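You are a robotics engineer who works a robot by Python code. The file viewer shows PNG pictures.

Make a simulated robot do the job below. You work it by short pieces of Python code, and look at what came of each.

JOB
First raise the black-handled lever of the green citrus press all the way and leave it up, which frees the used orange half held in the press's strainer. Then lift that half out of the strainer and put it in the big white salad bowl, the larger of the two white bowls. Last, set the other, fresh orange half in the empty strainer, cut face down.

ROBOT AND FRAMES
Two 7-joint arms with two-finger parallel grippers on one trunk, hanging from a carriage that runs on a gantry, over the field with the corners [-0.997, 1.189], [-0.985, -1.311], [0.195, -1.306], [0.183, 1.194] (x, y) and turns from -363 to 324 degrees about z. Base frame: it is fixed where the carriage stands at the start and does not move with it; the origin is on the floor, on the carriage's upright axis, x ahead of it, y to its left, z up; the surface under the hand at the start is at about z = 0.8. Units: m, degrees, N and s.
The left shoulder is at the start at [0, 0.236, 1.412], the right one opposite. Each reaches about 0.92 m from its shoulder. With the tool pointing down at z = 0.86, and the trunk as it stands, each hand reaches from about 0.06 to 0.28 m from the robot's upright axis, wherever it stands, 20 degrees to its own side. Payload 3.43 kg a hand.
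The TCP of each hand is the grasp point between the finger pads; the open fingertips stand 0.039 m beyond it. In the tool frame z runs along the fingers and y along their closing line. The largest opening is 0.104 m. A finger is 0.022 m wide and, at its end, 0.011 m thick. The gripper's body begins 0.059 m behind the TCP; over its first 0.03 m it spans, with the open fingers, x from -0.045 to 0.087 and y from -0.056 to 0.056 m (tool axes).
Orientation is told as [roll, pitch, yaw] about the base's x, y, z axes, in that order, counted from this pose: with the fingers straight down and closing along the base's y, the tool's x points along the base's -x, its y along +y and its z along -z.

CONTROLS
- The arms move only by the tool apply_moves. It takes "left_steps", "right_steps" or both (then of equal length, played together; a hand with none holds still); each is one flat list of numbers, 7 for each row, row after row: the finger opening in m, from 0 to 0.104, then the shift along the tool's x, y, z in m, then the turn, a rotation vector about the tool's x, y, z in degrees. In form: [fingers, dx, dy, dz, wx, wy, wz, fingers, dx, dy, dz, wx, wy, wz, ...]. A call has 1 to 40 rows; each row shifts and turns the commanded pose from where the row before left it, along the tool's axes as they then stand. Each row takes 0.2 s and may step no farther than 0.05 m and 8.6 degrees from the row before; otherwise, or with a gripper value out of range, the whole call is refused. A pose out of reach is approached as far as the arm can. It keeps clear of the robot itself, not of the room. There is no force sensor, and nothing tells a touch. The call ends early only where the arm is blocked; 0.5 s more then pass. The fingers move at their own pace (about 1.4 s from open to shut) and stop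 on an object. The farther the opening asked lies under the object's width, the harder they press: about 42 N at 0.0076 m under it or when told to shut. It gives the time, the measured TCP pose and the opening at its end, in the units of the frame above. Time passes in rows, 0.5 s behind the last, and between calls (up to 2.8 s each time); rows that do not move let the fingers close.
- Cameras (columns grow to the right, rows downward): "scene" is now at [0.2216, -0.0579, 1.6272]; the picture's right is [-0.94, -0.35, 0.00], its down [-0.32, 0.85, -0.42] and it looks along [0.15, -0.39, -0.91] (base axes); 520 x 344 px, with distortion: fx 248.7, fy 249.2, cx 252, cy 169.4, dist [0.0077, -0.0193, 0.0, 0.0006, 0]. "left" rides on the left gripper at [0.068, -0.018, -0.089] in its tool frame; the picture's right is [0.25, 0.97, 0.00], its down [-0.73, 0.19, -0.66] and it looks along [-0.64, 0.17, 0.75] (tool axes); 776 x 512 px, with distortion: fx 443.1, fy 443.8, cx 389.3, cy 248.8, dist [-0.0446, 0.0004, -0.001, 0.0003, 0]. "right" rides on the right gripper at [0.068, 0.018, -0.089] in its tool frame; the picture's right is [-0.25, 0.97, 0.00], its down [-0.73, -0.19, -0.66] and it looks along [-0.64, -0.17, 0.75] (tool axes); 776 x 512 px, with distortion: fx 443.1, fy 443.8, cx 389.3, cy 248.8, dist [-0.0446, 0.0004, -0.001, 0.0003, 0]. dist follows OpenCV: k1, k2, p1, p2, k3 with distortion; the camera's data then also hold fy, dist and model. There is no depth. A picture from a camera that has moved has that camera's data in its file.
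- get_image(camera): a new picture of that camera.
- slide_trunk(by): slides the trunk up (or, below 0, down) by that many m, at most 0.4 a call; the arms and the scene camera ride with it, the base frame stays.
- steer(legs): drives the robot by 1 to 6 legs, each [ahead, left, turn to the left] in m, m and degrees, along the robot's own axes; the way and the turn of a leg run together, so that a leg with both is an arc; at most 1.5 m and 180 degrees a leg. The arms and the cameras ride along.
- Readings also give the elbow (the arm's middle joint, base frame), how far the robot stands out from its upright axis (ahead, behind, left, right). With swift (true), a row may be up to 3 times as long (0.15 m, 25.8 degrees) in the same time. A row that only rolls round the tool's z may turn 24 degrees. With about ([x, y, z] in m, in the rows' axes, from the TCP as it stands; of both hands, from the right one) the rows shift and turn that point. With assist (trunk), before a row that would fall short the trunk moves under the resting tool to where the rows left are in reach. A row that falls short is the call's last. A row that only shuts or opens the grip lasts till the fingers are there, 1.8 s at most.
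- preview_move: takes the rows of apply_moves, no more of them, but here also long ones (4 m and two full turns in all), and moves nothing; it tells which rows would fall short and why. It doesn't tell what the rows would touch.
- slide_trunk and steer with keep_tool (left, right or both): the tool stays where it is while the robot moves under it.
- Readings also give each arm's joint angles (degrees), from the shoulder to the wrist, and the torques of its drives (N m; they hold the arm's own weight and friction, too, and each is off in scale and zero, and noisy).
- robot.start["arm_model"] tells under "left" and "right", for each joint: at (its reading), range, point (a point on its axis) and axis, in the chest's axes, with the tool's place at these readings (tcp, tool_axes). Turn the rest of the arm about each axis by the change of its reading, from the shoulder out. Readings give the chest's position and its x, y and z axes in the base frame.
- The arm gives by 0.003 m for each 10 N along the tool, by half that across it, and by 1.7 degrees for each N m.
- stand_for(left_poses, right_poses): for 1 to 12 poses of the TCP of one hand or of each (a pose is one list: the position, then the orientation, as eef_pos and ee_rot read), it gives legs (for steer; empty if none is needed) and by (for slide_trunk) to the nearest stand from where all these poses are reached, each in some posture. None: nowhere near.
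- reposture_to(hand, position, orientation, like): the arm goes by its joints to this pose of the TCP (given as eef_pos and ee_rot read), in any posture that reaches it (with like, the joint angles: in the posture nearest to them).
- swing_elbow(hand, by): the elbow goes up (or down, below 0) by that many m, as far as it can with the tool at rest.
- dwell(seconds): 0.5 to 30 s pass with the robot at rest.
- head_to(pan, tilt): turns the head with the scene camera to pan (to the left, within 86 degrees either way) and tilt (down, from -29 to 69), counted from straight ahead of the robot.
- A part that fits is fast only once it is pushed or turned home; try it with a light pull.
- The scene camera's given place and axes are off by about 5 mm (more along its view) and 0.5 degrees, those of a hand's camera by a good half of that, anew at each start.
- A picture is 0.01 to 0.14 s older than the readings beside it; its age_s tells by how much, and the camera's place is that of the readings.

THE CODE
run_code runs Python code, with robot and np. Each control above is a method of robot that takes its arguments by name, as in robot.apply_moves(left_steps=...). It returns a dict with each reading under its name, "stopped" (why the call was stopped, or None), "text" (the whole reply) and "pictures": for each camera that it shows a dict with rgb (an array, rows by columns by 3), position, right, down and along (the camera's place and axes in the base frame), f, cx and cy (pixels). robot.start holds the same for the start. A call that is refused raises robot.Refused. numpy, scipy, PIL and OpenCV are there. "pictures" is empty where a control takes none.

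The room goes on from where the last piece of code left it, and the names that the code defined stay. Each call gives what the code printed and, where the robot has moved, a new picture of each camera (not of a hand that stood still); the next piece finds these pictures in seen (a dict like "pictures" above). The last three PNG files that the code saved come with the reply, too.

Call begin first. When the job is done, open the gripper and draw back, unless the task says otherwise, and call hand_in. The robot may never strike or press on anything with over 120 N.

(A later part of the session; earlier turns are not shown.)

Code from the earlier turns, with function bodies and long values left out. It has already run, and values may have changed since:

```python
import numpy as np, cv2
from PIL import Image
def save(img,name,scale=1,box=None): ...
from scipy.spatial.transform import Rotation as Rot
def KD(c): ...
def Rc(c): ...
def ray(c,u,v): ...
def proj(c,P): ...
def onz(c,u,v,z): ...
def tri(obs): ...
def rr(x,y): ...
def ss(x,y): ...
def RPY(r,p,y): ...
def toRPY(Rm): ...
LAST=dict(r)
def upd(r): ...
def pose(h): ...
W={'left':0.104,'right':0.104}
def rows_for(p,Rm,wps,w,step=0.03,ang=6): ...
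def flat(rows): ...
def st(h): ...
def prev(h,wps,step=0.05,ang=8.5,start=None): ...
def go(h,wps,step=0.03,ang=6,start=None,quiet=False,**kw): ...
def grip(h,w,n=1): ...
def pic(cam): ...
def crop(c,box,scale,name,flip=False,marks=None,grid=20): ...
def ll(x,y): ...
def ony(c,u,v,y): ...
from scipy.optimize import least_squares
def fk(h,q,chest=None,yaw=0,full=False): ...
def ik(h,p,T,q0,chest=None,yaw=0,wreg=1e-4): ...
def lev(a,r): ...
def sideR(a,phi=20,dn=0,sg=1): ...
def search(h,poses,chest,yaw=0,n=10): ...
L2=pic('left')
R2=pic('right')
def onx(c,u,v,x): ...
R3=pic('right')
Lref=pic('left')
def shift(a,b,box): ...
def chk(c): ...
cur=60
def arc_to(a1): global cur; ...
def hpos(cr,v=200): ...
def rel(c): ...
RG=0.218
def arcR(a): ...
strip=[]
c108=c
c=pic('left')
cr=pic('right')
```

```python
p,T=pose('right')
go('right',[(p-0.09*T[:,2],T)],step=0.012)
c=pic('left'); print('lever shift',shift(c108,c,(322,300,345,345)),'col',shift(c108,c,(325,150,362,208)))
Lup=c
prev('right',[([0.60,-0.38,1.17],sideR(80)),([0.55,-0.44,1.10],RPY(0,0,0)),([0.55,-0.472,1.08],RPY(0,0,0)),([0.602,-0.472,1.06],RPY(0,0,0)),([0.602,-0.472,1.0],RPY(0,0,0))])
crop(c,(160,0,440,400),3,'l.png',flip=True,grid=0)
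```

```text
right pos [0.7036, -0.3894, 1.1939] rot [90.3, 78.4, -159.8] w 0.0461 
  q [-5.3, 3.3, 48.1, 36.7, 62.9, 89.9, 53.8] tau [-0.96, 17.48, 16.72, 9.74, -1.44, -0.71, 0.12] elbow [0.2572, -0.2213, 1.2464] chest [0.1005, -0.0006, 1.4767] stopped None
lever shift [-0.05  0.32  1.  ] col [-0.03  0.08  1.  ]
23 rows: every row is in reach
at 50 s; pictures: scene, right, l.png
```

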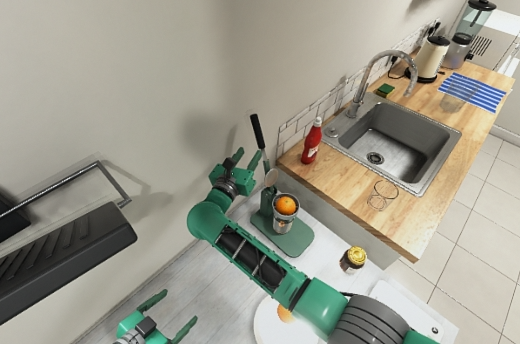

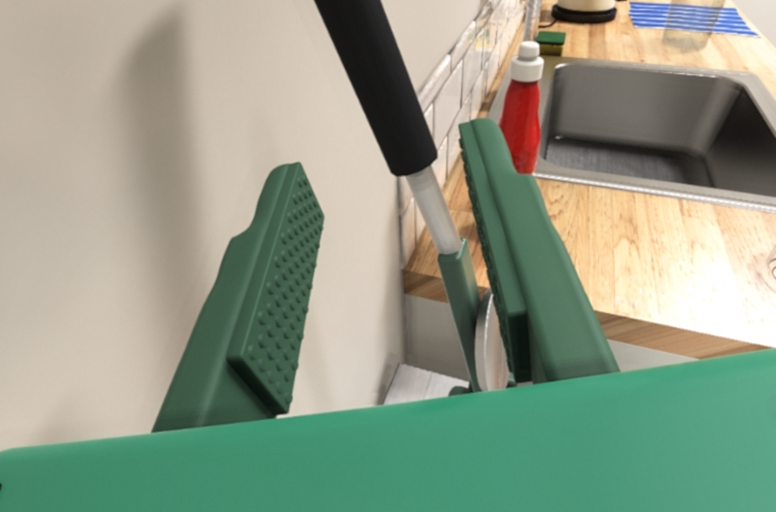

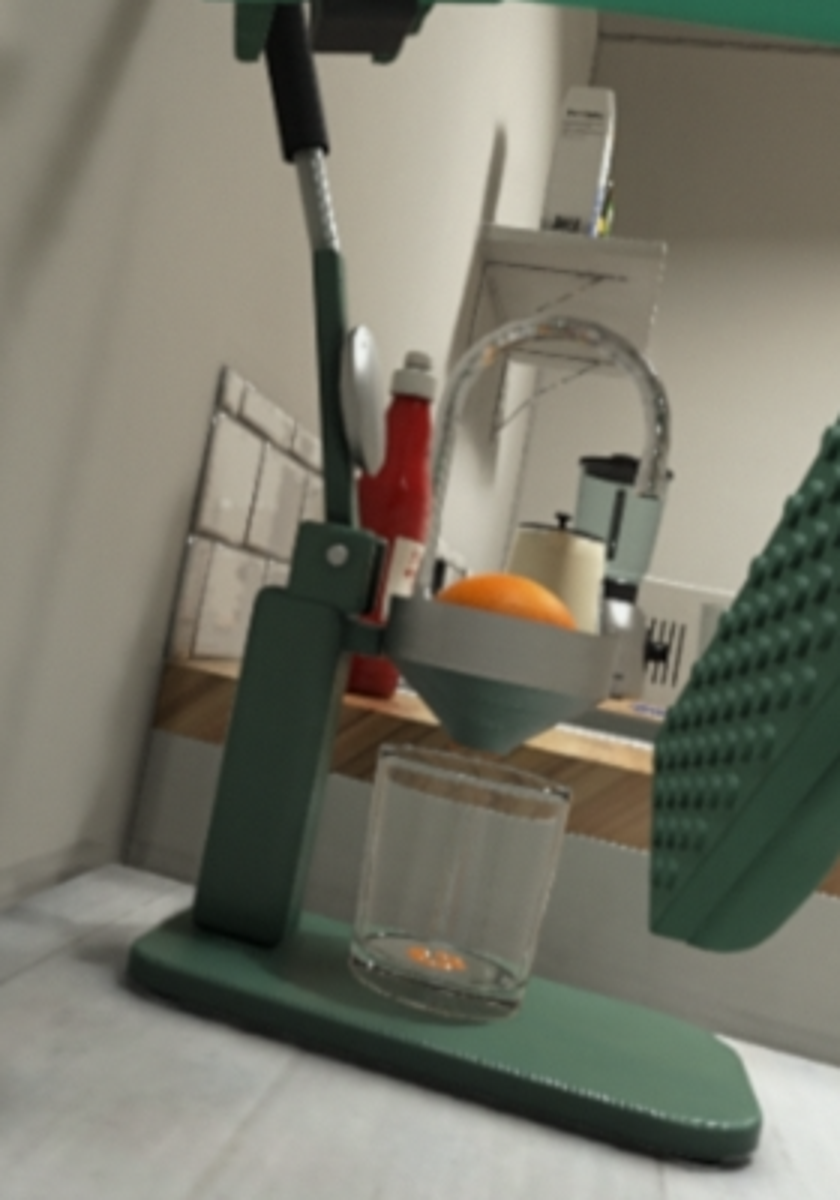

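```python
go('right',[([0.60,-0.38,1.17],sideR(80),0.104),([0.54,-0.44,1.10],RPY(0,0,0)),([0.54,-0.472,1.08],RPY(0,0,0))])
upd(robot.dwell(seconds=0.5)); RA=pic('right')
go('right',[([0.595,-0.472,1.07],RPY(0,0,0))],step=0.02)
upd(robot.dwell(seconds=0.5)); RB=pic('right'); LB=pic('left')
C0=np.array([0.602,-0.473,0.972])
def around(c,P,hw,scale,name,**k):
    u,v=proj(c,P)[0]; box=(int(u-hw),int(v-hw),int(u+hw),int(v+hw)); crop(c,box,scale,name,**k); return box
print(around(RA,C0,130,4,'a.png'),around(RB,C0,140,4,'b.png'))
crop(LB,(160,0,440,400),3,'l.png',flip=True,grid=0)
```

```text
right pos [0.5432, -0.4684, 1.0814] rot [-0.1, 0.4, 0.2] w 0.1035 
  q [27.7, -1.4, 42.8, 65.8, 127.6, 137.6, 99.8] tau [-0.4, 15.4, 14.98, 9.22, -0.14, -0.4, 0.11] elbow [0.2141, -0.2995, 1.2191] chest [0.0998, -0.0004, 1.4792] stopped None
right pos [0.5945, -0.4728, 1.0682] rot [0.4, 0.4, -0.4] w 0.1035 
  q [25.7, 11.4, 34.9, 57.7, 132.0, 131.8, 106.5] tau [-0.62, 18.27, 15.58, 9.38, -0.01, -0.42, 0.11] elbow [0.2575, -0.3113, 1.2298] chest [0.0999, 0.0007, 1.472] stopped None
(280, 60, 540, 320) (253, -36, 533, 243)
at 58 s; pictures: scene, right, a.png, b.png, l.png
```

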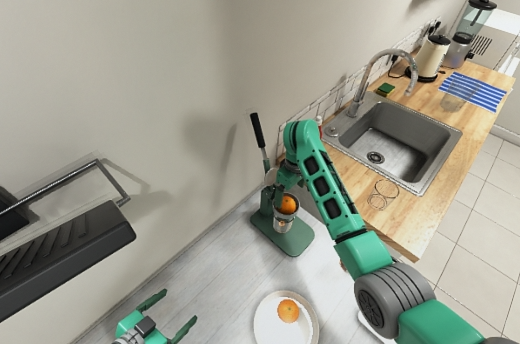

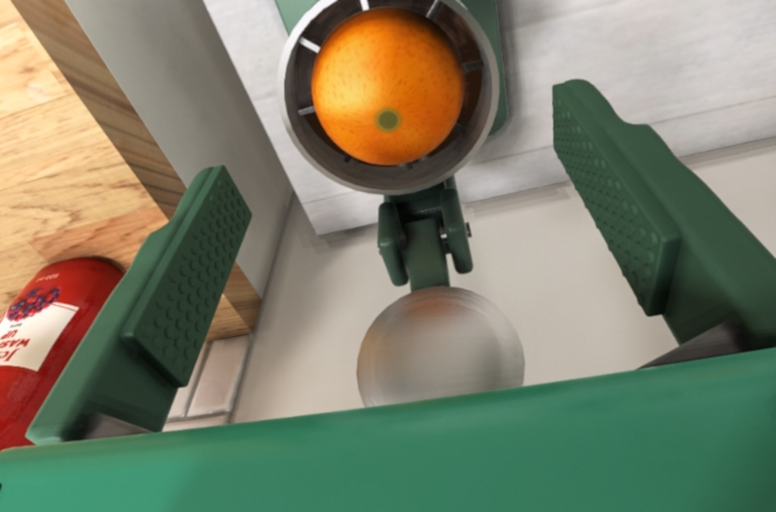

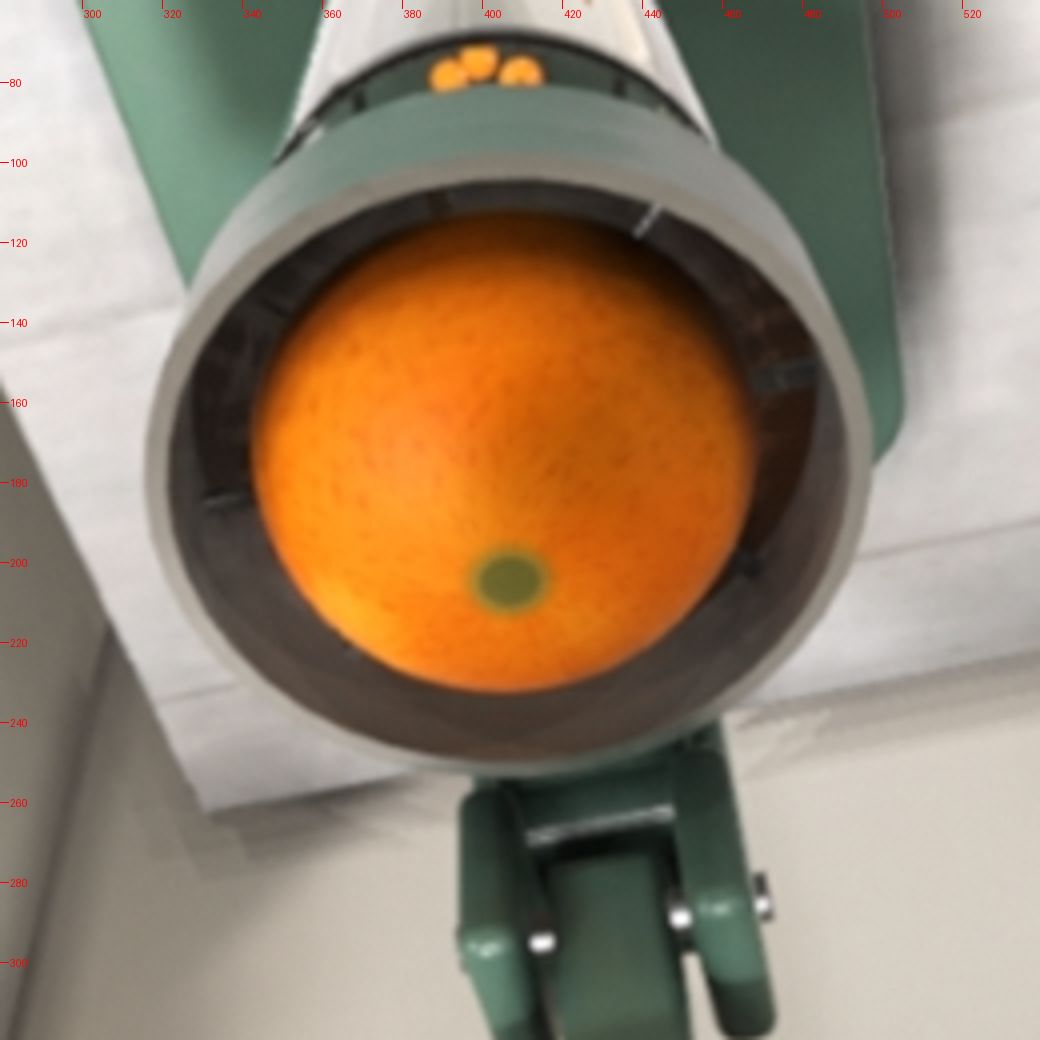

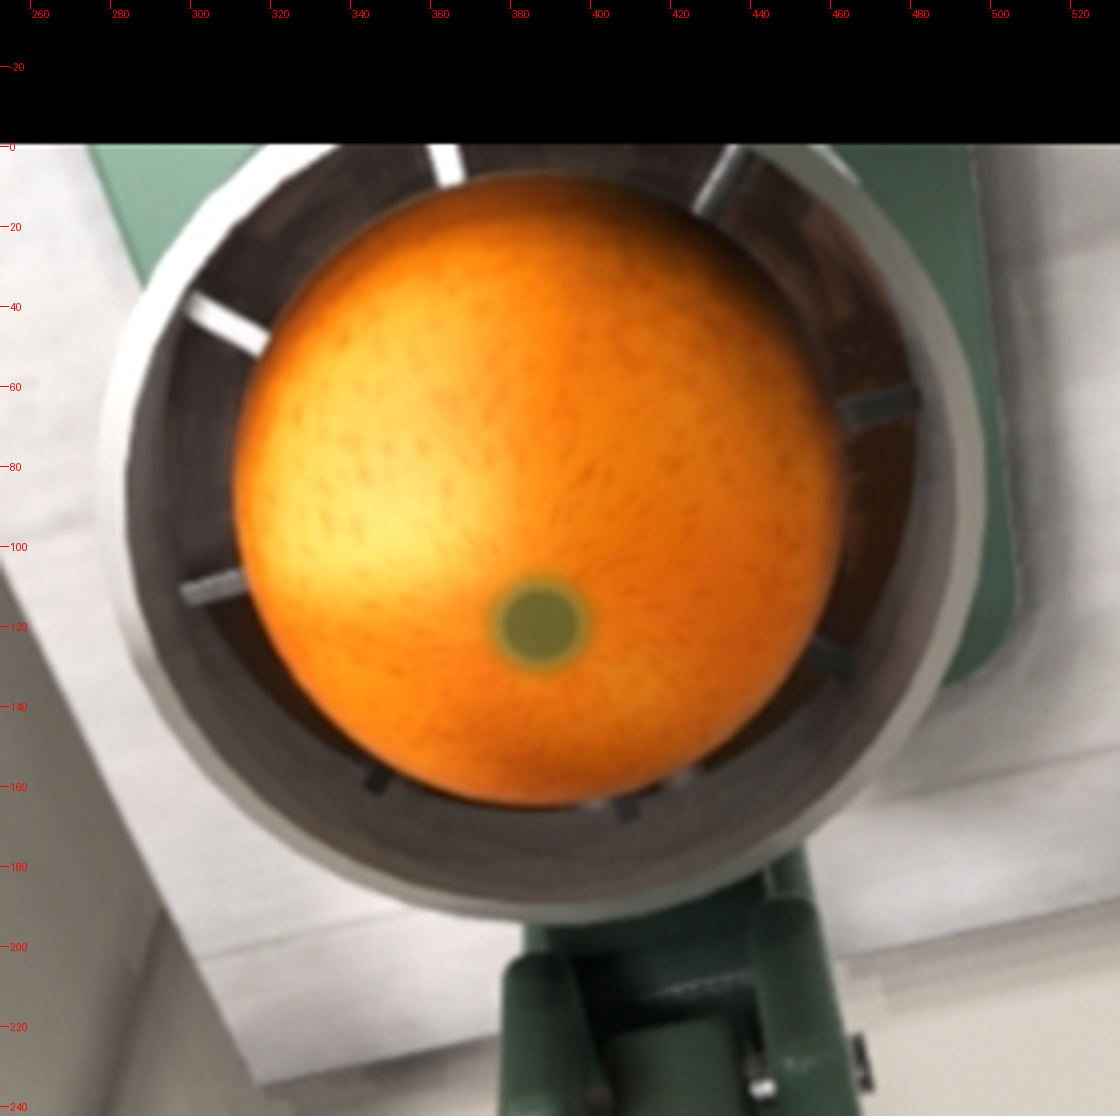

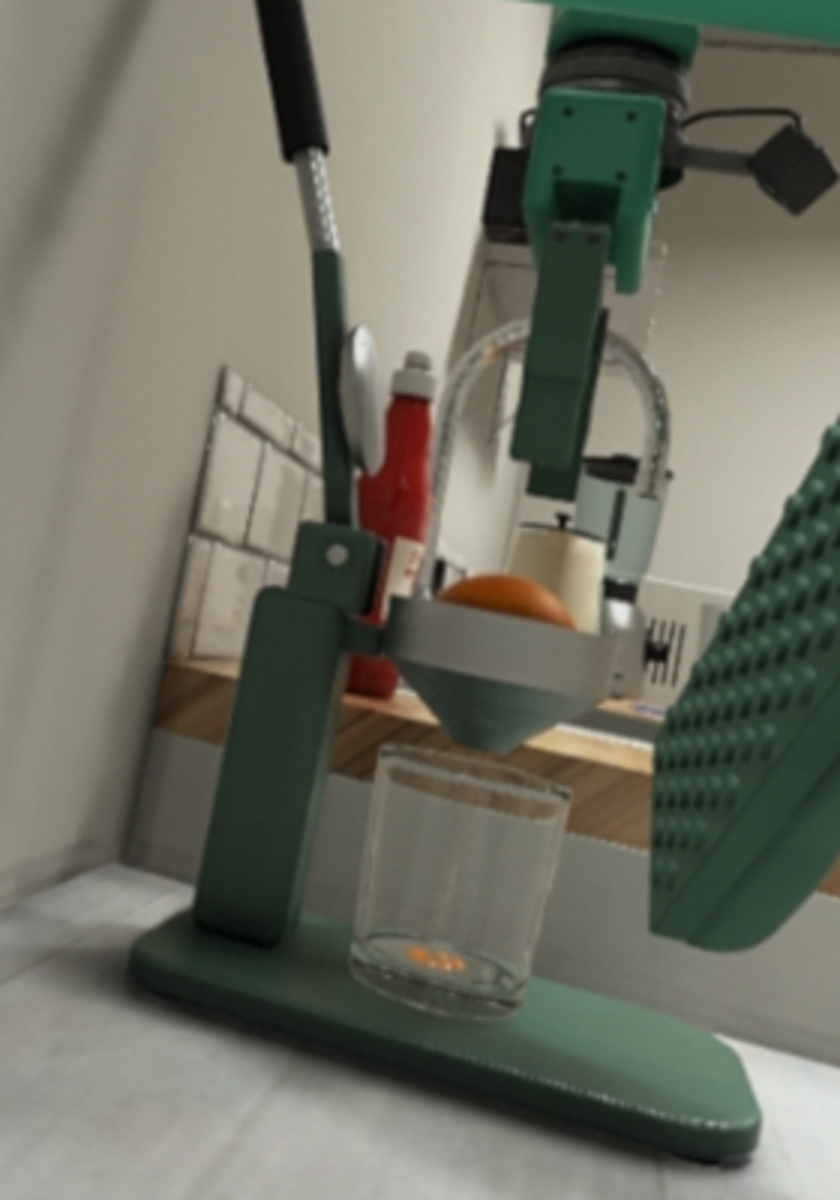

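```python
def cp(box,s,pts): return [(box[0]+x/s-.5,box[1]+y/s-.5) for x,y in pts]
bA=(280,60);bB=(253,-36)
print('stem',tri([(RA,*cp(bA,4,[(510,581)])[0]),(RB,*cp(bB,4,[(541,625)])[0])]))
def circ(c,r,n=360): t=np.linspace(0,2*np.pi,n,endpoint=False); return np.c_[c[0]+r*np.cos(t),c[1]+r*np.sin(t),np.full(n,c[2])]
def fitcirc(obs,x0):
    def f(x):
        res=[]
        for c,pts,k in obs:
            for u,v in pts:
                p=onz(c,u,v,x[2]); res.append(np.hypot(*(p[:2]-x[:2]))-x[3+k])
        return np.array(res)*1000
    s=least_squares(f,x0);return s.x,s.fun.round(1)
obs=[(RA,cp(bA,4,[(145,470),(510,156),(871,470),(510,775)]),0),(RA,cp(bA,4,[(168,480),(510,180),(849,480),(520,761)]),1),
     (RB,cp(bB,4,[(97,510),(986,490),(560,924),(265,146)]),0),(RB,cp(bB,4,[(127,510),(956,490),(560,903),(340,146),(752,148)]),1)]
print(fitcirc(obs,[0.602,-0.473,0.972,0.048,0.045]))
def omask(c,box):
    hsv=cv2.cvtColor(c['rgb'],cv2.COLOR_RGB2HSV).astype(int)
    m=((hsv[...,0]<30)&(hsv[...,1]>130)&(hsv[...,2]>110)).astype(np.uint8)
    mm=np.zeros_like(m);mm[max(0,box[1]):box[3],box[0]:box[2]]=1;m*=mm
    cs,_=cv2.findContours(m,cv2.RETR_EXTERNAL,cv2.CHAIN_APPROX_NONE); return max(cs,key=cv2.contourArea)[:,0].astype(float)
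def fitsph(obs,x0):
    rays=[ray(c,u,v) for c,pts in obs for u,v in pts]; O=np.array([r_[0] for r_ in rays]);D=np.array([r_[1] for r_ in rays])
    def f(x): return (np.linalg.norm(np.cross(x[:3]-O,D),axis=1)-x[3])*1000
    s=least_squares(f,x0,loss='soft_l1',f_scale=0.3);return s.x,np.std(s.fun)
cA=omask(RA,(330,100,480,240));cB=omask(RB,(300,0,470,170))
print(fitsph([(RA,cA[cA[:,1]>175]),(RB,cB[cB[:,1]>90])],[0.602,-0.473,0.96,0.035]))
# side view
def lb(x,y): return (LB,440-x/3-.5,400-y/3-.5)
for n,p in dict(top=(505,574),rimL=(393,597),rimR=(615,636),botL=(386,655),botR=(606,698),oL=(438,600),oR=(575,629),tipnear=(535,462),tipfar=(550,497)).items():
    print(n,ony(*lb(*p),{'tipnear':-0.4728+0.057,'tipfar':-0.4728-0.057}.get(n,-0.473)))
```

```text
stem (array([ 0.6055, -0.4762,  0.979 ]), [0.5, 0.6])
(array([ 0.6046, -0.4759,  0.9624,  0.0502,  0.047 ]), array([-0.5, -0.5, -0. , -0.8, -0.4, -0.3,  0.2, -0.4,  0.5,  0.1,  0.6,  0.5,  0.4, -0. ,  0.5, -0. ,  0.1]))
(array([ 0.6052, -0.4766,  0.9434,  0.037 ]), np.float64(0.30915867497192756))
top [ 0.6016 -0.473   0.997 ]
rimL [ 0.646  -0.473   0.9781]
rimR [ 0.5538 -0.473   0.9805]
botL [ 0.6443 -0.473   0.9532]
botR [ 0.553 -0.473  0.955]
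oL [ 0.627  -0.473   0.9807]
oR [ 0.5698 -0.473   0.9801]
tipnear [ 0.5941 -0.4158  1.0382]
tipfar [ 0.5918 -0.5298  1.0391]
at 58 s; pictures: none, as the robot has not moved
```

```python
prev('left',[([0.59,-0.24,0.94],RPY(0,-50,-80))])
go('left',[([0.59,-0.24,0.94],RPY(0,-50,-80))])
upd(robot.dwell(seconds=0.5)); LC=pic('left'); RC=pic('right')
p,T=pose('right'); w=LAST['right_width']
tips=[p+T@np.array([sx*0.011,sy*(w/2+t),0.039]) for sx in (1,-1) for sy in (1,-1) for t in (0,0.011)]
print(proj(RC,tips).round(1))
crop(RC,(170,140,290,260),8,'a.png',marks=tips);crop(RC,(520,60,640,180),8,'b.png',marks=tips)
around(LC,C0+[0,0,0.03],130,4,'l.png',marks=tips)
```

```text
5 rows: every row is in reach
left pos [0.5908, -0.2386, 0.9414] rot [0.1, -50.1, -80.2] w 0.1042 
  q [-34.0, 32.9, -0.8, 41.9, 64.0, -54.2, -58.4] tau [0.05, 28.45, 13.52, 9.99, 0.64, 0.23, -0.09] elbow [0.2716, 0.1187, 1.2212] chest [0.1, 0.0006, 1.472] stopped None
[[553.8  79.3]
 [592.6  70.3]
 [229.2 158.9]
 [199.5 166.5]
 [555.3 145.7]
 [590.4 138.1]
 [258.3 211.4]
 [230.7 217.6]]
at 61 s; pictures: scene, left, a.png, b.png, l.png
```

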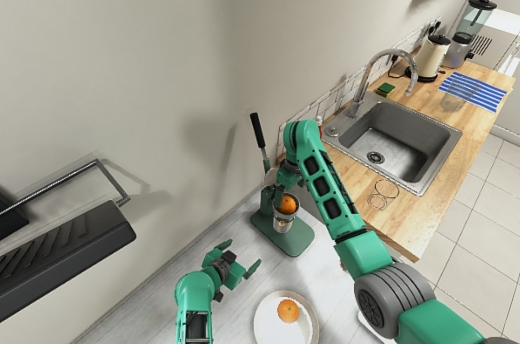

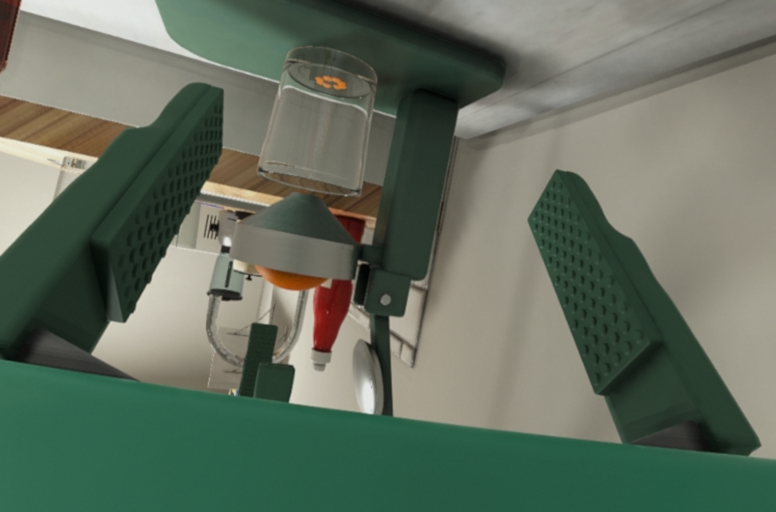

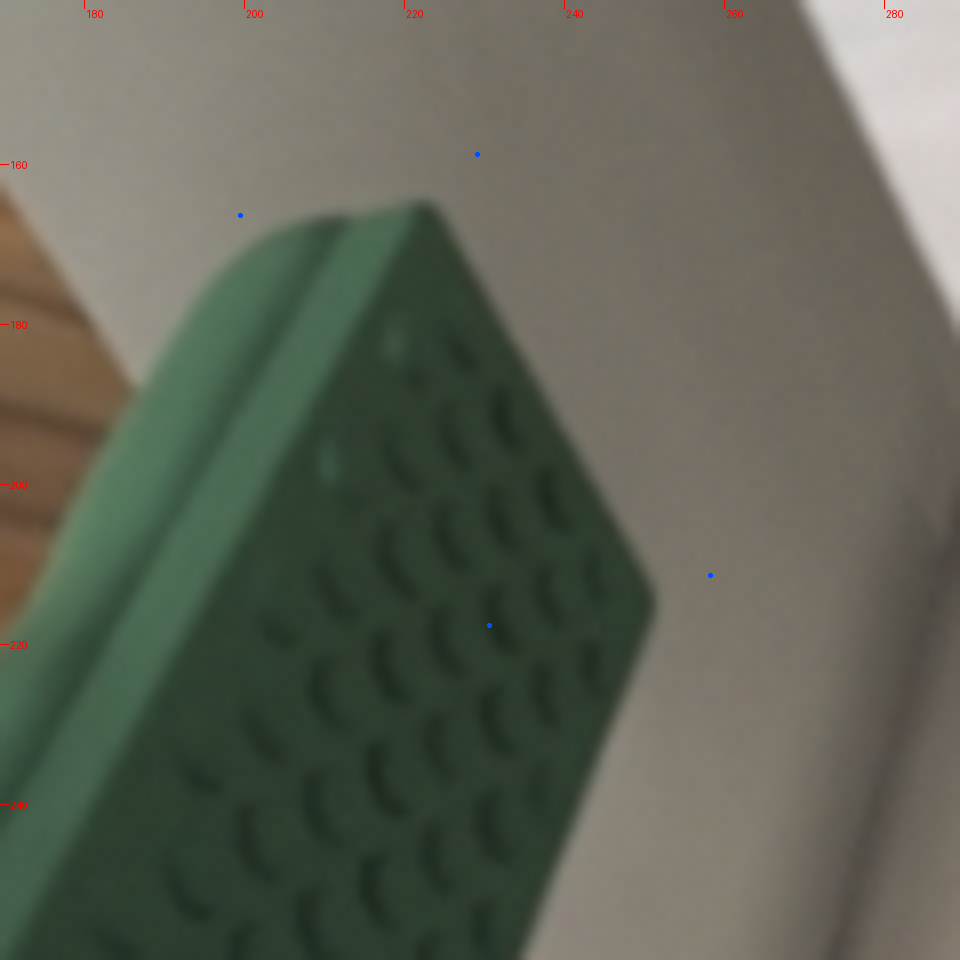

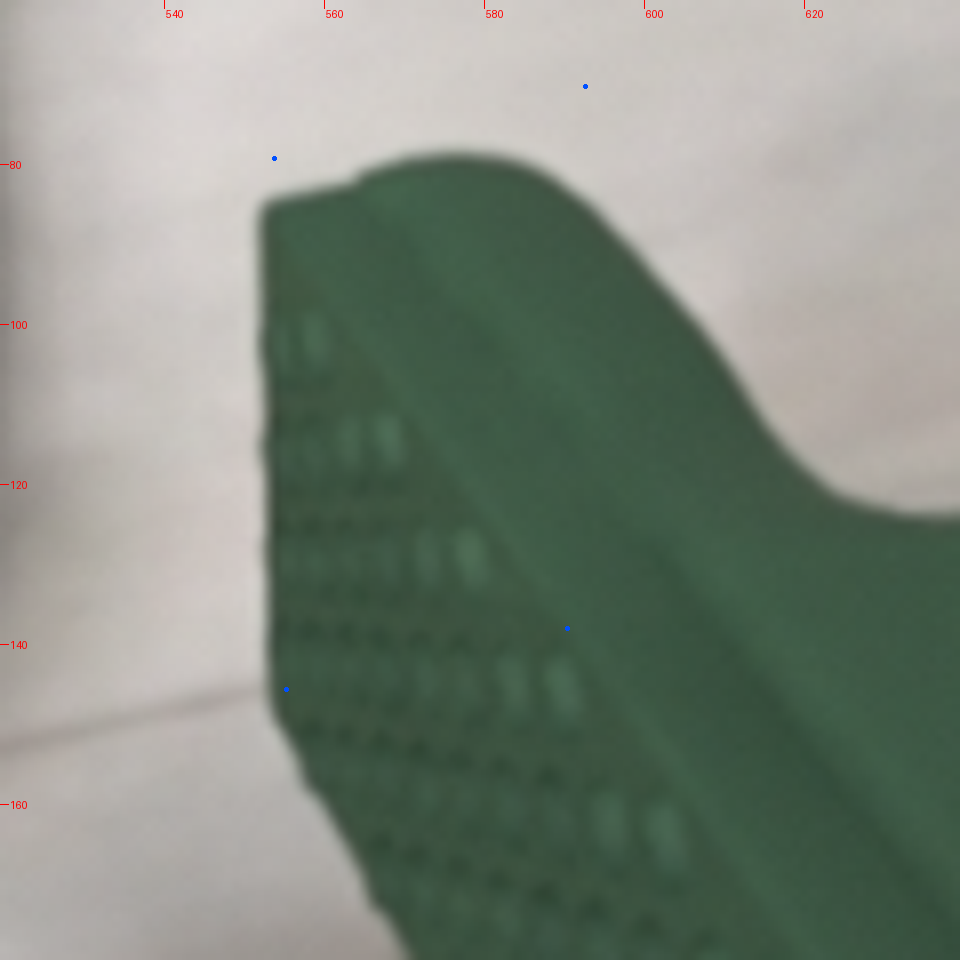

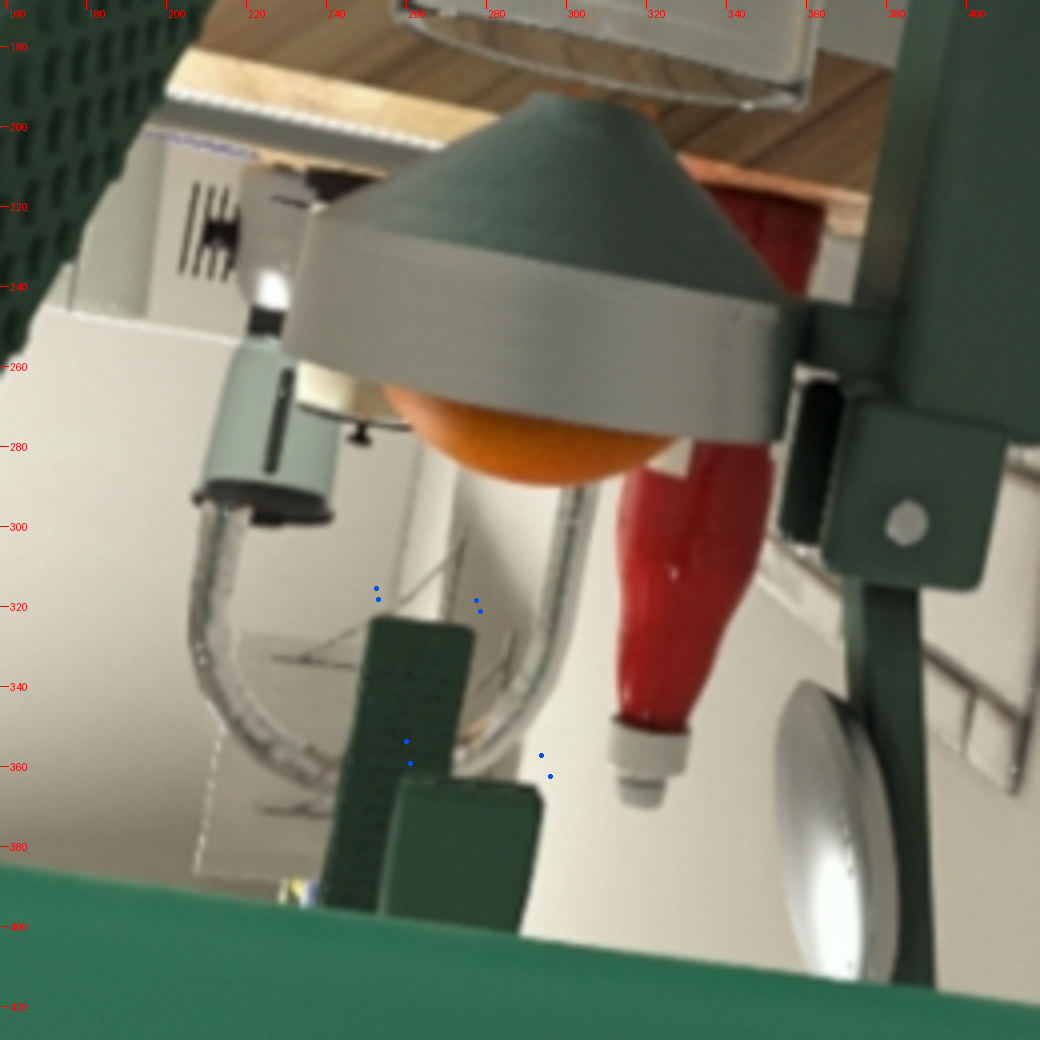

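```python
u,v=proj(LC,C0+[0,0,0.03])[0]; bC=(int(u-130),int(v-130))
def lc(x,y): return (LC,*cp(bC,4,[(x,y)])[0])
print('true tips z',p[2]-0.039,'x',p[0])
for n,(q,y) in dict(top=((535,485),-0.4745),rimL=((282,352),-0.4745),rimR=((781,441),-0.4745),rimN=((540,416),-0.4745+0.048),botL=((312,213),-0.4745),botR=((808,302),-0.4745),botN=((540,262),-0.4745+0.048),tipfar=((422,620),p[1]-0.054),tipnear=((472,780),p[1]+0.057)).items():
    print(n,ony(*lc(*q),y))
for z in (0.968,0.972,0.976):
    def f(x): return np.array([np.hypot(*(onz(c,u,v,z)[:2]-x[:2]))-x[2+k] for c,pts,k in obs[2:] for u,v in pts])
    print(z,least_squares(f,[0.6,-0.47,0.048,0.045]).x)
```

```text
true tips z 1.0312000000000001 x 0.5935
top [ 0.6031 -0.4745  0.9946]
rimL [ 0.5529 -0.4745  0.9775]
rimR [ 0.6498 -0.4745  0.9784]
rimN [ 0.5948 -0.4265  0.9766]
botL [ 0.5534 -0.4745  0.9513]
botR [ 0.6498 -0.4745  0.9499]
botN [ 0.5899 -0.4265  0.9516]
tipfar [ 0.592  -0.5266  1.0349]
tipnear [ 0.5935 -0.4156  1.0351]
0.968 [ 0.6025 -0.4756  0.0492  0.0458]
0.972 [ 0.6009 -0.4752  0.0481  0.0449]
0.976 [ 0.5993 -0.4747  0.0471  0.0439]
at 61 s; pictures: none, as the robot has not moved
```

```python
def mv(h,d,w=None,step=0.01,rv=None,quiet=False,hold=0):
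    p,T=pose(h); d=np.array(d,float)
    Q=T if rv is None else Rot.from_rotvec(np.radians(rv)).as_matrix()@T
    wp=[(p+d,Q,W[h] if w is None else w)]+[(p+d,Q)]*hold
    return go(h,wp,step=step,ang=4,quiet=quiet)
def avgpose(h,n=1):
    upd(robot.dwell(seconds=0.5)); return pose(h)
C=np.array([0.601,-0.4742,0.9735])
go('right',[([0.601,-0.4742,1.04],RPY(0,0,0),0.065),([0.601,-0.4742,1.016],RPY(0,0,0))],step=0.008)
upd(robot.dwell(seconds=0.5)); st('right')
def look(tag=''):
    global Rn,Ln
    Rn=pic('right');Ln=pic('left')
    crop(Rn,(220,20,580,330),3.5,'r.png'); crop(Ln,(200,190,420,400),4,'l.png',flip=True,grid=0)
look()
```

```text
right pos [0.6019, -0.4755, 1.0166] rot [-0.1, -0.1, 0.0] w 0.0645 
  q [25.6, 14.7, 27.3, 55.3, 139.2, 119.8, 113.5] tau [-0.92, 19.02, 14.74, 8.96, -0.04, -0.42, 0.14] elbow [0.2589, -0.3108, 1.223] chest [0.1001, 0.0006, 1.472] stopped None
right pos [0.6017, -0.4754, 1.0165] rot [-0.1, -0.1, 0.0] w 0.0645 
  q [25.6, 14.7, 27.3, 55.3, 139.2, 119.8, 113.5] tau [-0.97, 18.36, 15.28, 9.47, -0.07, -0.28, 0.11] elbow [0.2589, -0.3108, 1.223] chest [0.1, 0.0006, 1.472] stopped None
at 63 s; pictures: scene, right, r.png, l.png
```

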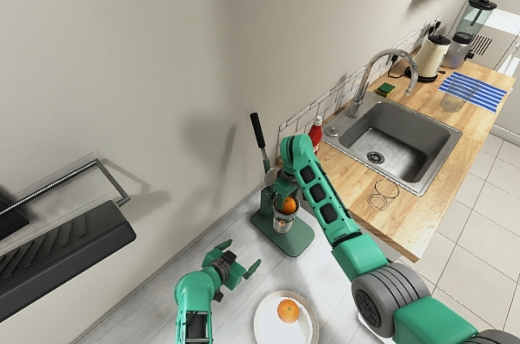

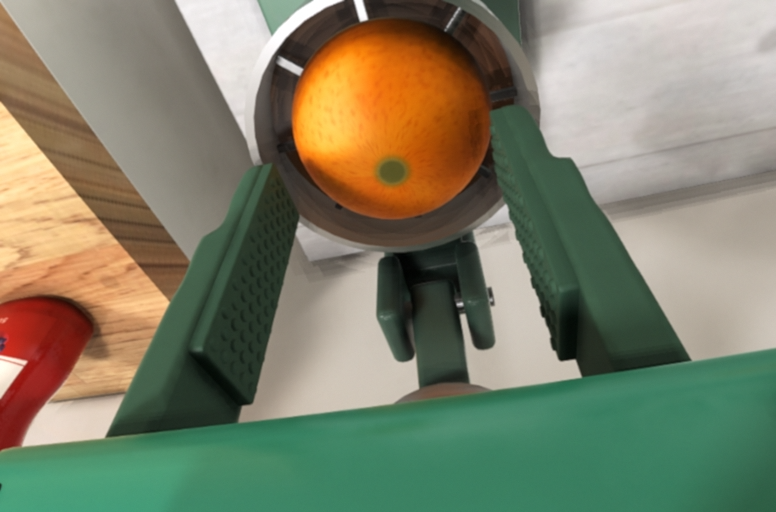

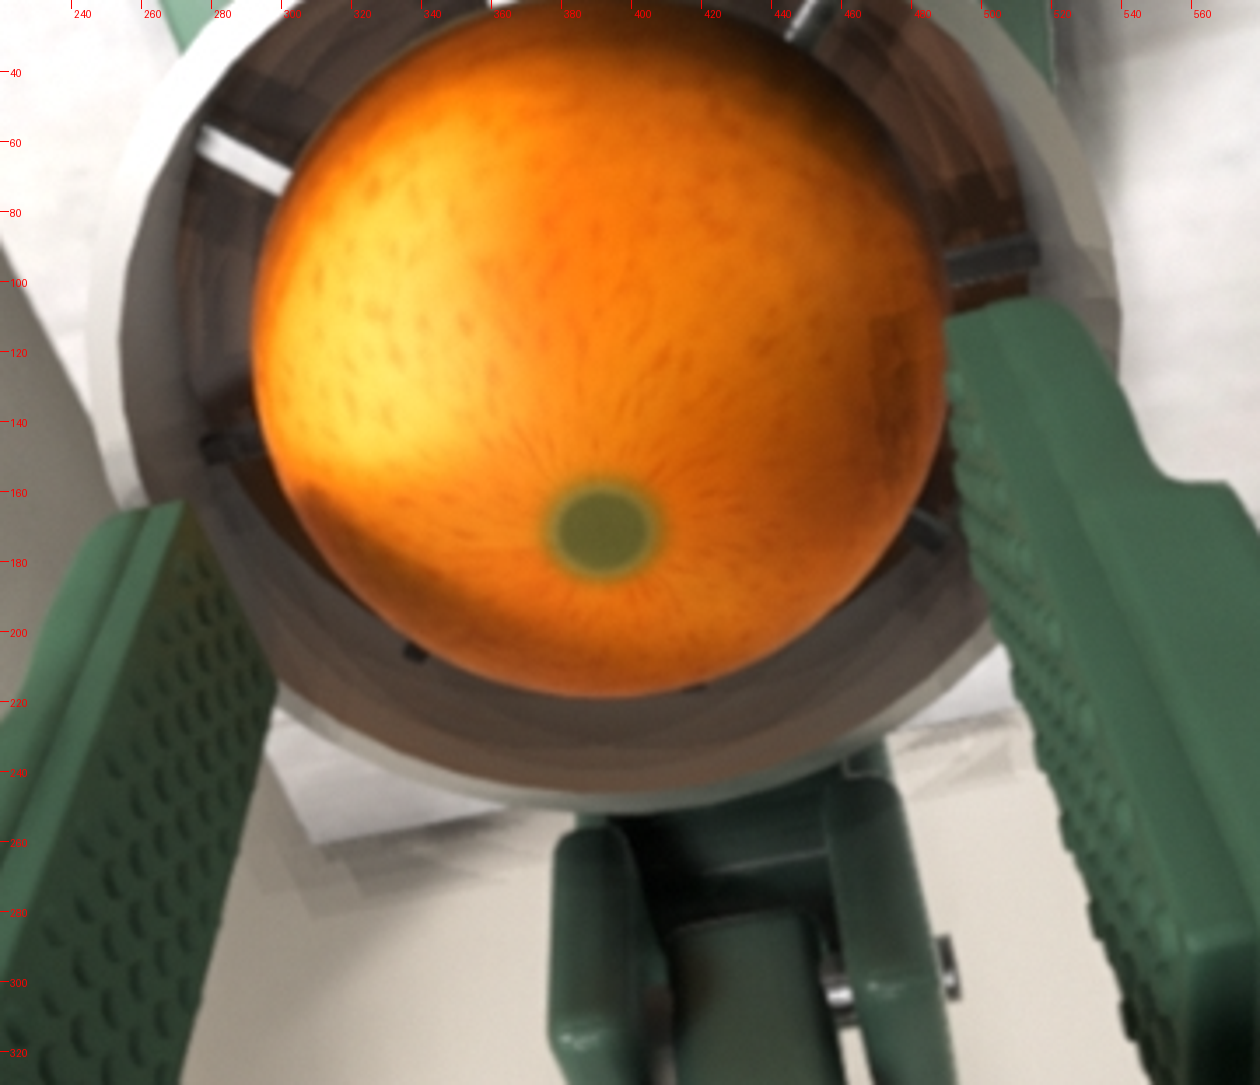

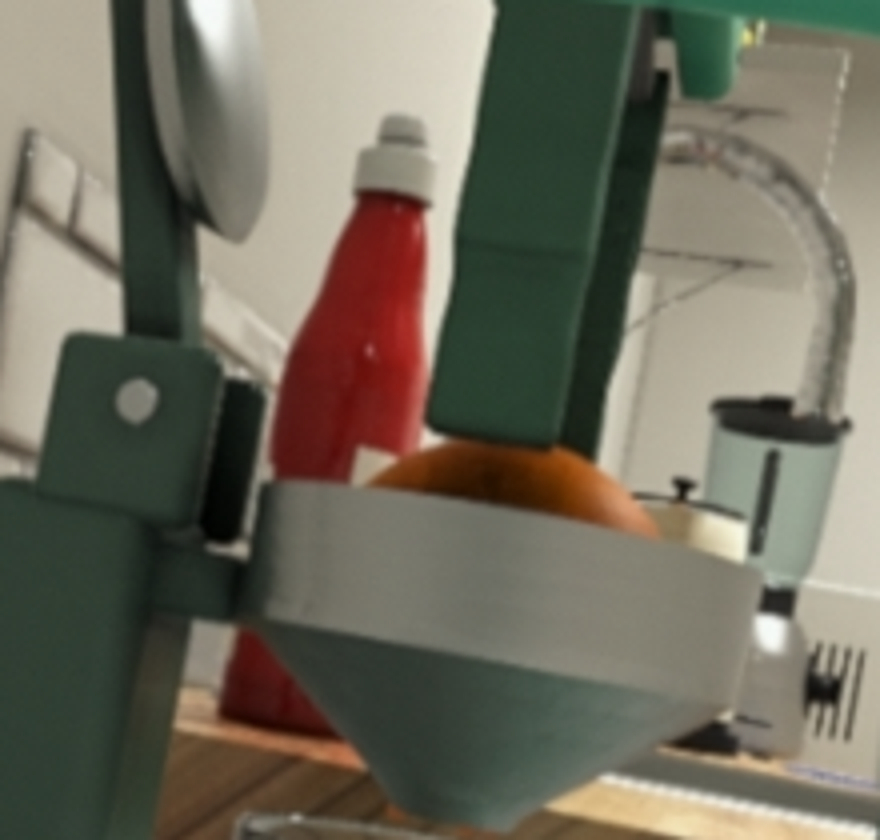

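```python
p,T=pose('right')
def ln(x,y): return (Ln,420-x/4-.5,400-y/4-.5)
print('tipnear',ony(*ln(490,438),p[1]+0.036),'rimN',ony(*ln(490,503),-0.4265),'nominal tip z',p[2]-0.039)
bN=(220,20)
print('stem',tri([(RA,*cp(bA,4,[(510,581)])[0]),(RB,*cp(bB,4,[(541,625)])[0]),(Rn,*cp(bN,3.5,[(602,530)])[0])]))
print('stem',tri([(RC,*cp(bB,4,[(541,625)])[0]),(Rn,*cp(bN,3.5,[(602,530)])[0])]))
obsN=[(Rn,cp(bN,3.5,[(87,340),(1122,330),(630,815),(185,60)]),0),(Rn,cp(bN,3.5,[(120,350),(620,791),(250,30)]),1)]
print(fitcirc(obs+obsN,[0.602,-0.473,0.972,0.048,0.045]))
cN=omask(Rn,(280,10,490,230))
print(fitsph([(RA,cA[cA[:,1]>175]),(RB,cB[cB[:,1]>90]),(Rn,cN[(cN[:,1]>120)&(cN[:,0]<480)])],[0.602,-0.473,0.96,0.035]))
w=LAST['right_width']
tips=[p+T@np.array([sx*0.011,sy*(w/2),0.039]) for sx in (1,-1) for sy in (1,-1)]
print(proj(Rn,tips).round(1), cp(bN,3.5,[(946,320),(185,500),(278,690)]))
print(Ln['position'],LC['position'],shift(LC,Ln,(365,270,412,318)))
```

```text
tipnear [ 0.6013 -0.4394  0.9895] rimN [ 0.5972 -0.4265  0.9771] nominal tip z 0.9774999999999999
stem (array([ 0.6055, -0.4761,  0.9798]), [0.9, 1.1, 2.3])
stem (array([ 0.6022, -0.4753,  0.9867]), [0.9, 1.2])
(array([ 0.603 , -0.4754,  0.9662,  0.0495,  0.0463]), array([-0.4,  0. , -0.5, -1.8, -0.3,  0.3, -0.1, -1.3,  0.3, -0.3,  0.3,  0.1,  0.2, -0.3,  0.4, -0.3, -0.3, -0. ,  1.1,  1.6, -0.4,  0.1,  1. ,  0.7]))
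(array([ 0.6034, -0.476 ,  0.9493,  0.0358]), np.float64(0.5976099439102827))
[[485.1  99.2]
 [283.4 148.1]
 [492.9 162.3]
 [308.3 202.7]] [(489.7857142857143, 110.92857142857143), (272.35714285714283, 162.35714285714286), (298.92857142857144, 216.64285714285714)]
[ 0.5529 -0.1302  0.9477] [ 0.5529 -0.1302  0.9477] [ 0.01 -0.01  1.  ]
at 63 s; pictures: none, as the robot has not moved
```

```python
def toolcam(c,p,T):
    d=dict(c); d['position']=T.T@(c['position']-p)
    for k in ('right','down','along'): d[k]=T.T@c[k]
    return d
TC=toolcam(Rn,p,T); print(TC['position'],TC['along'])
data={0.104:[(552.5,85.5),(222.5,165),(251.5,215)],0.070:[(499,107),(265.5,163),(292,215)],0.0645:[(489.8,110.9),(272.4,162.4),(298.9,216.6)],0.046:[(459,124),(301,162),(324,216)],0.034:[(439,132),(318,162),(340,216)]}
for w,pts in data.items():
    print(w,[onx(TC,*q,x).round(4) for q,x in zip(pts,(0.0095,0.0095,-0.0125))],[ony(TC,*q,y).round(4) for q,y in zip(pts,(w/2-0.001,-w/2-0.001,-w/2-0.001))])
```

```text
[ 0.069   0.0179 -0.0888] [-0.6366 -0.1652  0.7533]
0.104 [array([0.0095, 0.0524, 0.0408]), array([ 0.0095, -0.0555,  0.041 ]), array([-0.0125, -0.0556,  0.0416])] [array([0.0119, 0.051 , 0.0355]), array([ 0.0115, -0.053 ,  0.0366]), array([-0.0096, -0.053 ,  0.037 ])]
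0.07 [array([0.0095, 0.0355, 0.0349]), array([ 0.0095, -0.0382,  0.0348]), array([-0.0125, -0.0385,  0.0358])] [array([0.0144, 0.034 , 0.0247]), array([ 0.0119, -0.036 ,  0.0299]), array([-0.0089, -0.036 ,  0.0303])]
0.0645 [array([0.0095, 0.0326, 0.0338]), array([ 0.0095, -0.0357,  0.034 ]), array([-0.0125, -0.0356,  0.0339])] [array([0.0149, 0.0312, 0.0227]), array([ 0.0122, -0.0332,  0.0285]), array([-0.0089, -0.0332,  0.0286])]
0.046 [array([0.0095, 0.0231, 0.0301]), array([ 0.0095, -0.0253,  0.0297]), array([-0.0125, -0.026 ,  0.0311])] [array([0.0223, 0.022 , 0.0045]), array([ 0.0113, -0.024 ,  0.0262]), array([-0.0088, -0.024 ,  0.0256])]
0.034 [array([0.0095, 0.0171, 0.0281]), array([ 0.0095, -0.0194,  0.0272]), array([-0.0125, -0.0201,  0.0291])] [array([-0.0702,  0.016 ,  0.1846]), array([ 0.0118, -0.018 ,  0.0227]), array([-0.0079, -0.018 ,  0.0225])]
at 63 s; pictures: none, as the robot has not moved
```

```python
def tipz(w): return 0.039-(0.104-w)*0.185
def fitc_z(ob,z):
    def f(x): return np.array([np.hypot(*(onz(c,u,v,z)[:2]-x[:2]))-x[2+k] for c,pts,k in ob for u,v in pts])
    return least_squares(f,[0.6,-0.47,0.048,0.045]).x
for z in (0.969,0.972): print(z,fitc_z(obsN,z),p)
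mv('right',[0,0.001,-0.010],step=0.005)
upd(robot.dwell(seconds=0.5)); look()
p,T=pose('right')
```

```text
0.969 [ 0.6021 -0.4746  0.0492  0.0462] [ 0.6017 -0.4754  1.0165]
0.972 [ 0.6006 -0.4742  0.0481  0.0452] [ 0.6017 -0.4754  1.0165]
right pos [0.6005, -0.4749, 1.0064] rot [-0.1, 0.0, 0.1] w 0.0645 
  q [25.6, 14.8, 26.3, 54.9, 140.2, 118.1, 114.5] tau [-0.63, 19.43, 15.16, 9.51, 0.0, -0.41, 0.12] elbow [0.259, -0.3139, 1.2203] chest [0.1, 0.0006, 1.472] stopped None
at 65 s; pictures: scene, right, r.png, l.png
```

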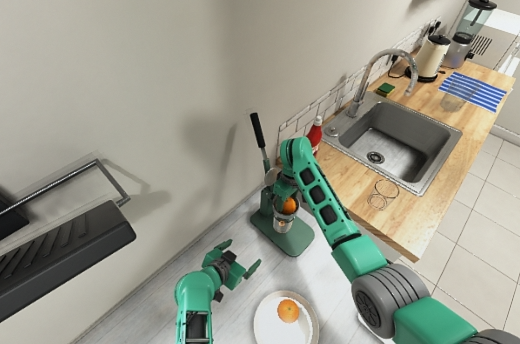

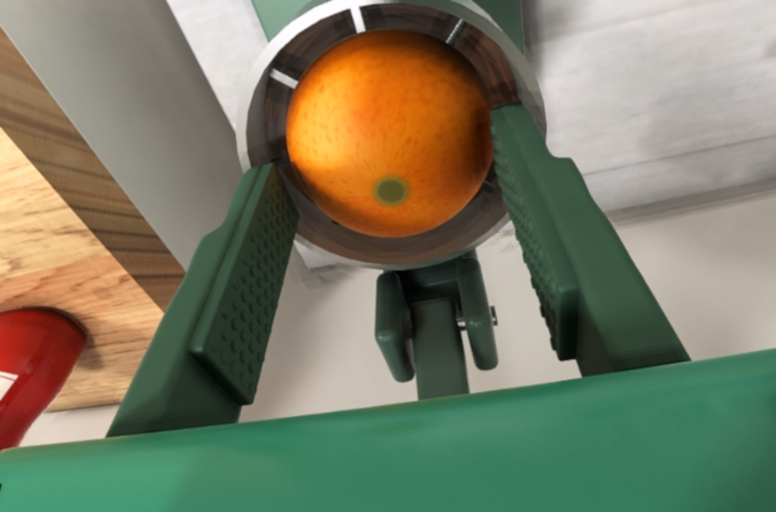

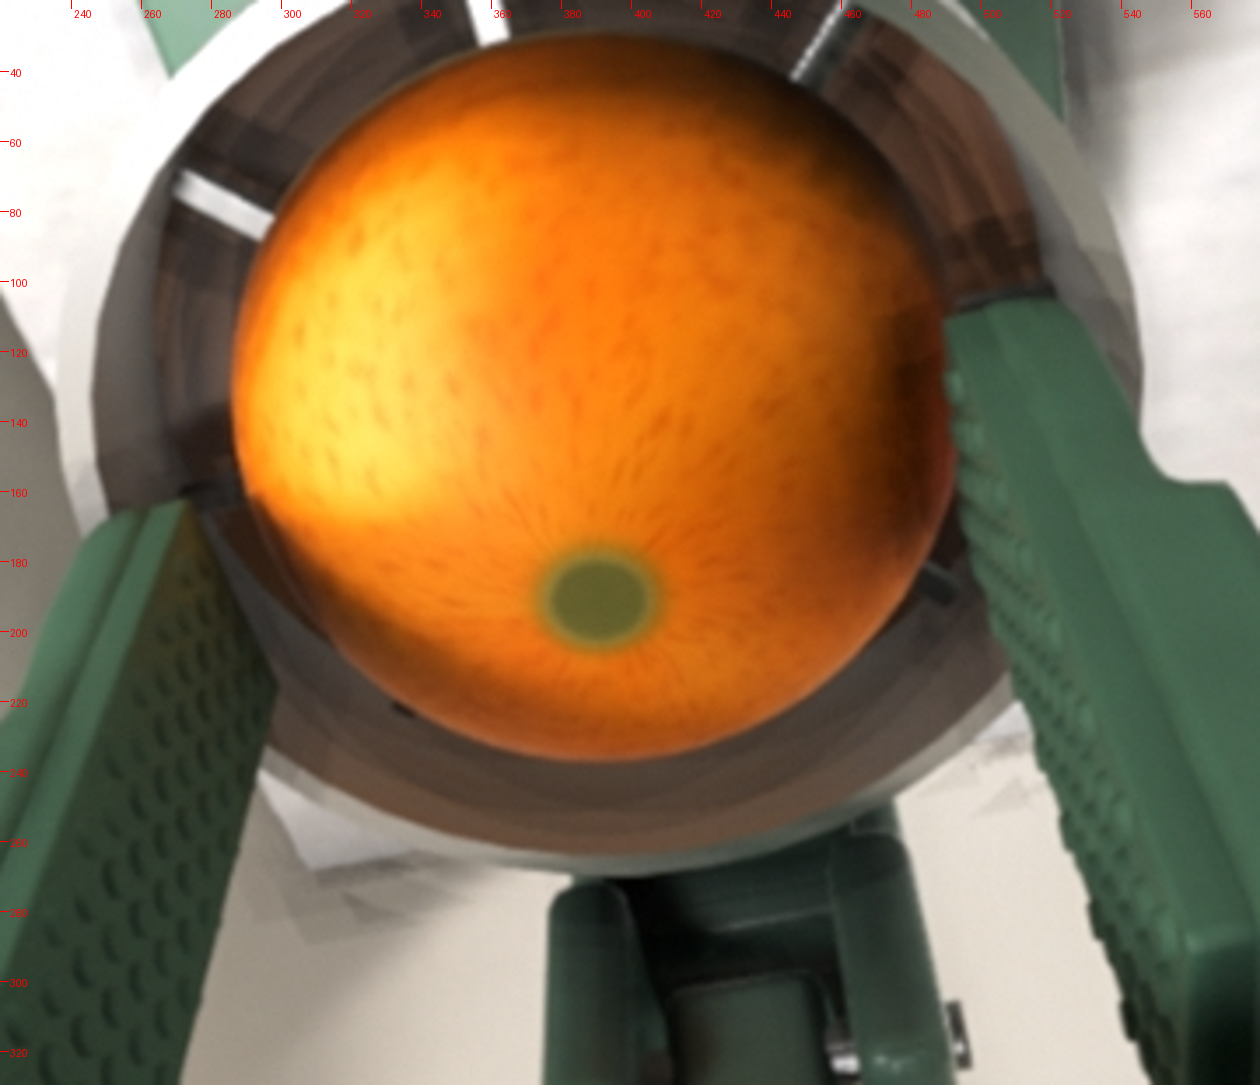

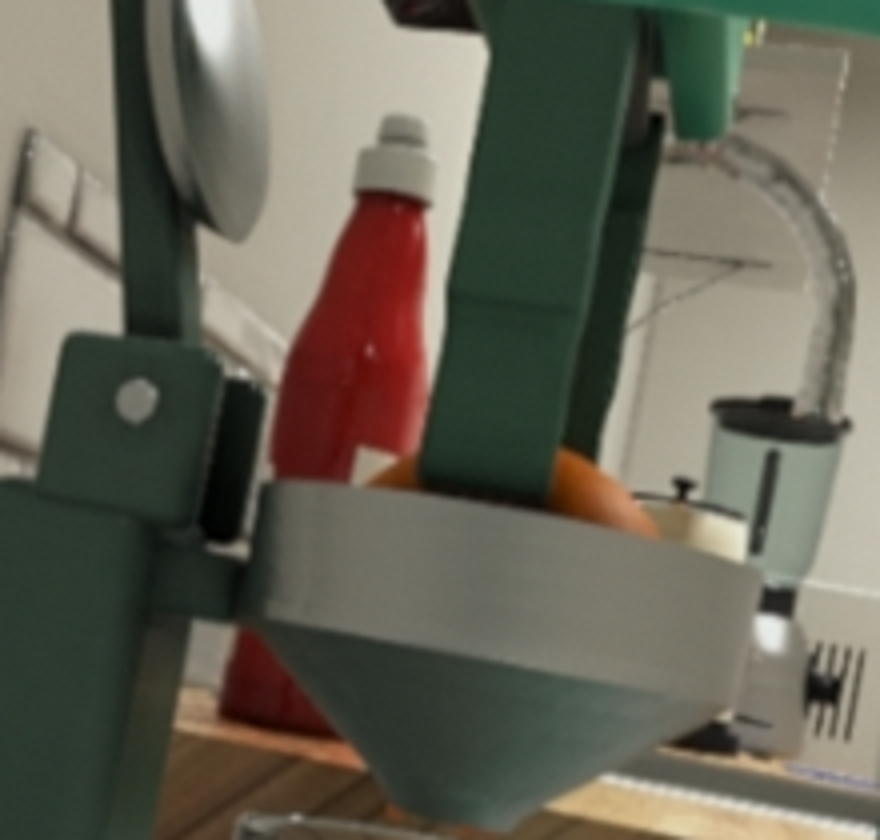

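```python
TC=toolcam(Rn,p,T)
ob=[(TC,cp(bN,3.5,[(56,400),(1144,385),(640,875),(172,80)]),0),(TC,cp(bN,3.5,[(92,400),(630,853),(240,52),(1108,250),(950,20)]),1)]
for z in (0.034,0.0365,0.039):
    def f(x): return np.array([np.hypot(*(onz(c,u,v,z)[:2]-x[:2]))-x[2+k] for c,pts,k in ob for u,v in pts])
    s=least_squares(f,[0.,0.,0.048,0.045]);print(z,s.x,(s.fun*1000).round(1))
for q in cp(bN,3.5,[(946,320),(185,500),(278,690),(1050,297),(100,520)]): print(onz(TC,*q,0.034))
print('stem',onz(TC,*cp(bN,3.5,[(598,600)])[0],0.0365-0.017))
```

```text
0.034 [0.0019 0.0017 0.0478 0.0454] [ 0.4 -0.8  0.6 -0.2 -0.4 -0.4  0.   0.2  0.5]
0.0365 [0.0005 0.0014 0.0487 0.0464] [ 0.4 -0.8  0.7 -0.2 -0.4 -0.4  0.   0.3  0.6]
0.039 [-0.0008  0.0011  0.0497  0.0473] [ 0.4 -0.8  0.7 -0.3 -0.4 -0.4  0.   0.3  0.6]
[0.0097 0.0328 0.034 ]
[ 0.0098 -0.0354  0.034 ]
[-0.0123 -0.0353  0.034 ]
[0.0096 0.0414 0.034 ]
[ 0.0099 -0.0437  0.034 ]
stem [-0.0006  0.0004  0.0195]
at 65 s; pictures: none, as the robot has not moved
```

```python
mv('right',[-0.0008,0.0028,0]); 
mv('right',[0,0,-0.006],step=0.003)
upd(robot.dwell(seconds=0.5)); look(); print(shift(LC,Ln,(365,270,412,318)))
```

```text
right pos [0.6005, -0.4735, 1.0076] rot [-0.1, -0.1, 0.0] w 0.0645 
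  q [25.4, 14.4, 26.5, 55.4, 140.1, 118.3, 114.6] tau [-0.99, 18.5, 15.19, 9.38, -0.16, -0.27, 0.13] elbow [0.2583, -0.3129, 1.2195] chest [0.1, 0.0006, 1.472] stopped None
right pos [0.6008, -0.4726, 1.0046] rot [0.3, -0.2, 0.2] w 0.0645 
  q [25.4, 14.8, 26.0, 54.9, 140.6, 117.8, 114.7] tau [-0.6, 16.67, 12.3, 6.89, -0.21, -1.0, 0.23] elbow [0.2601, -0.3094, 1.2204] chest [0.0999, 0.0005, 1.4722] stopped None
[0.22 0.17 1.  ]
at 67 s; pictures: scene, right, r.png, l.png
```

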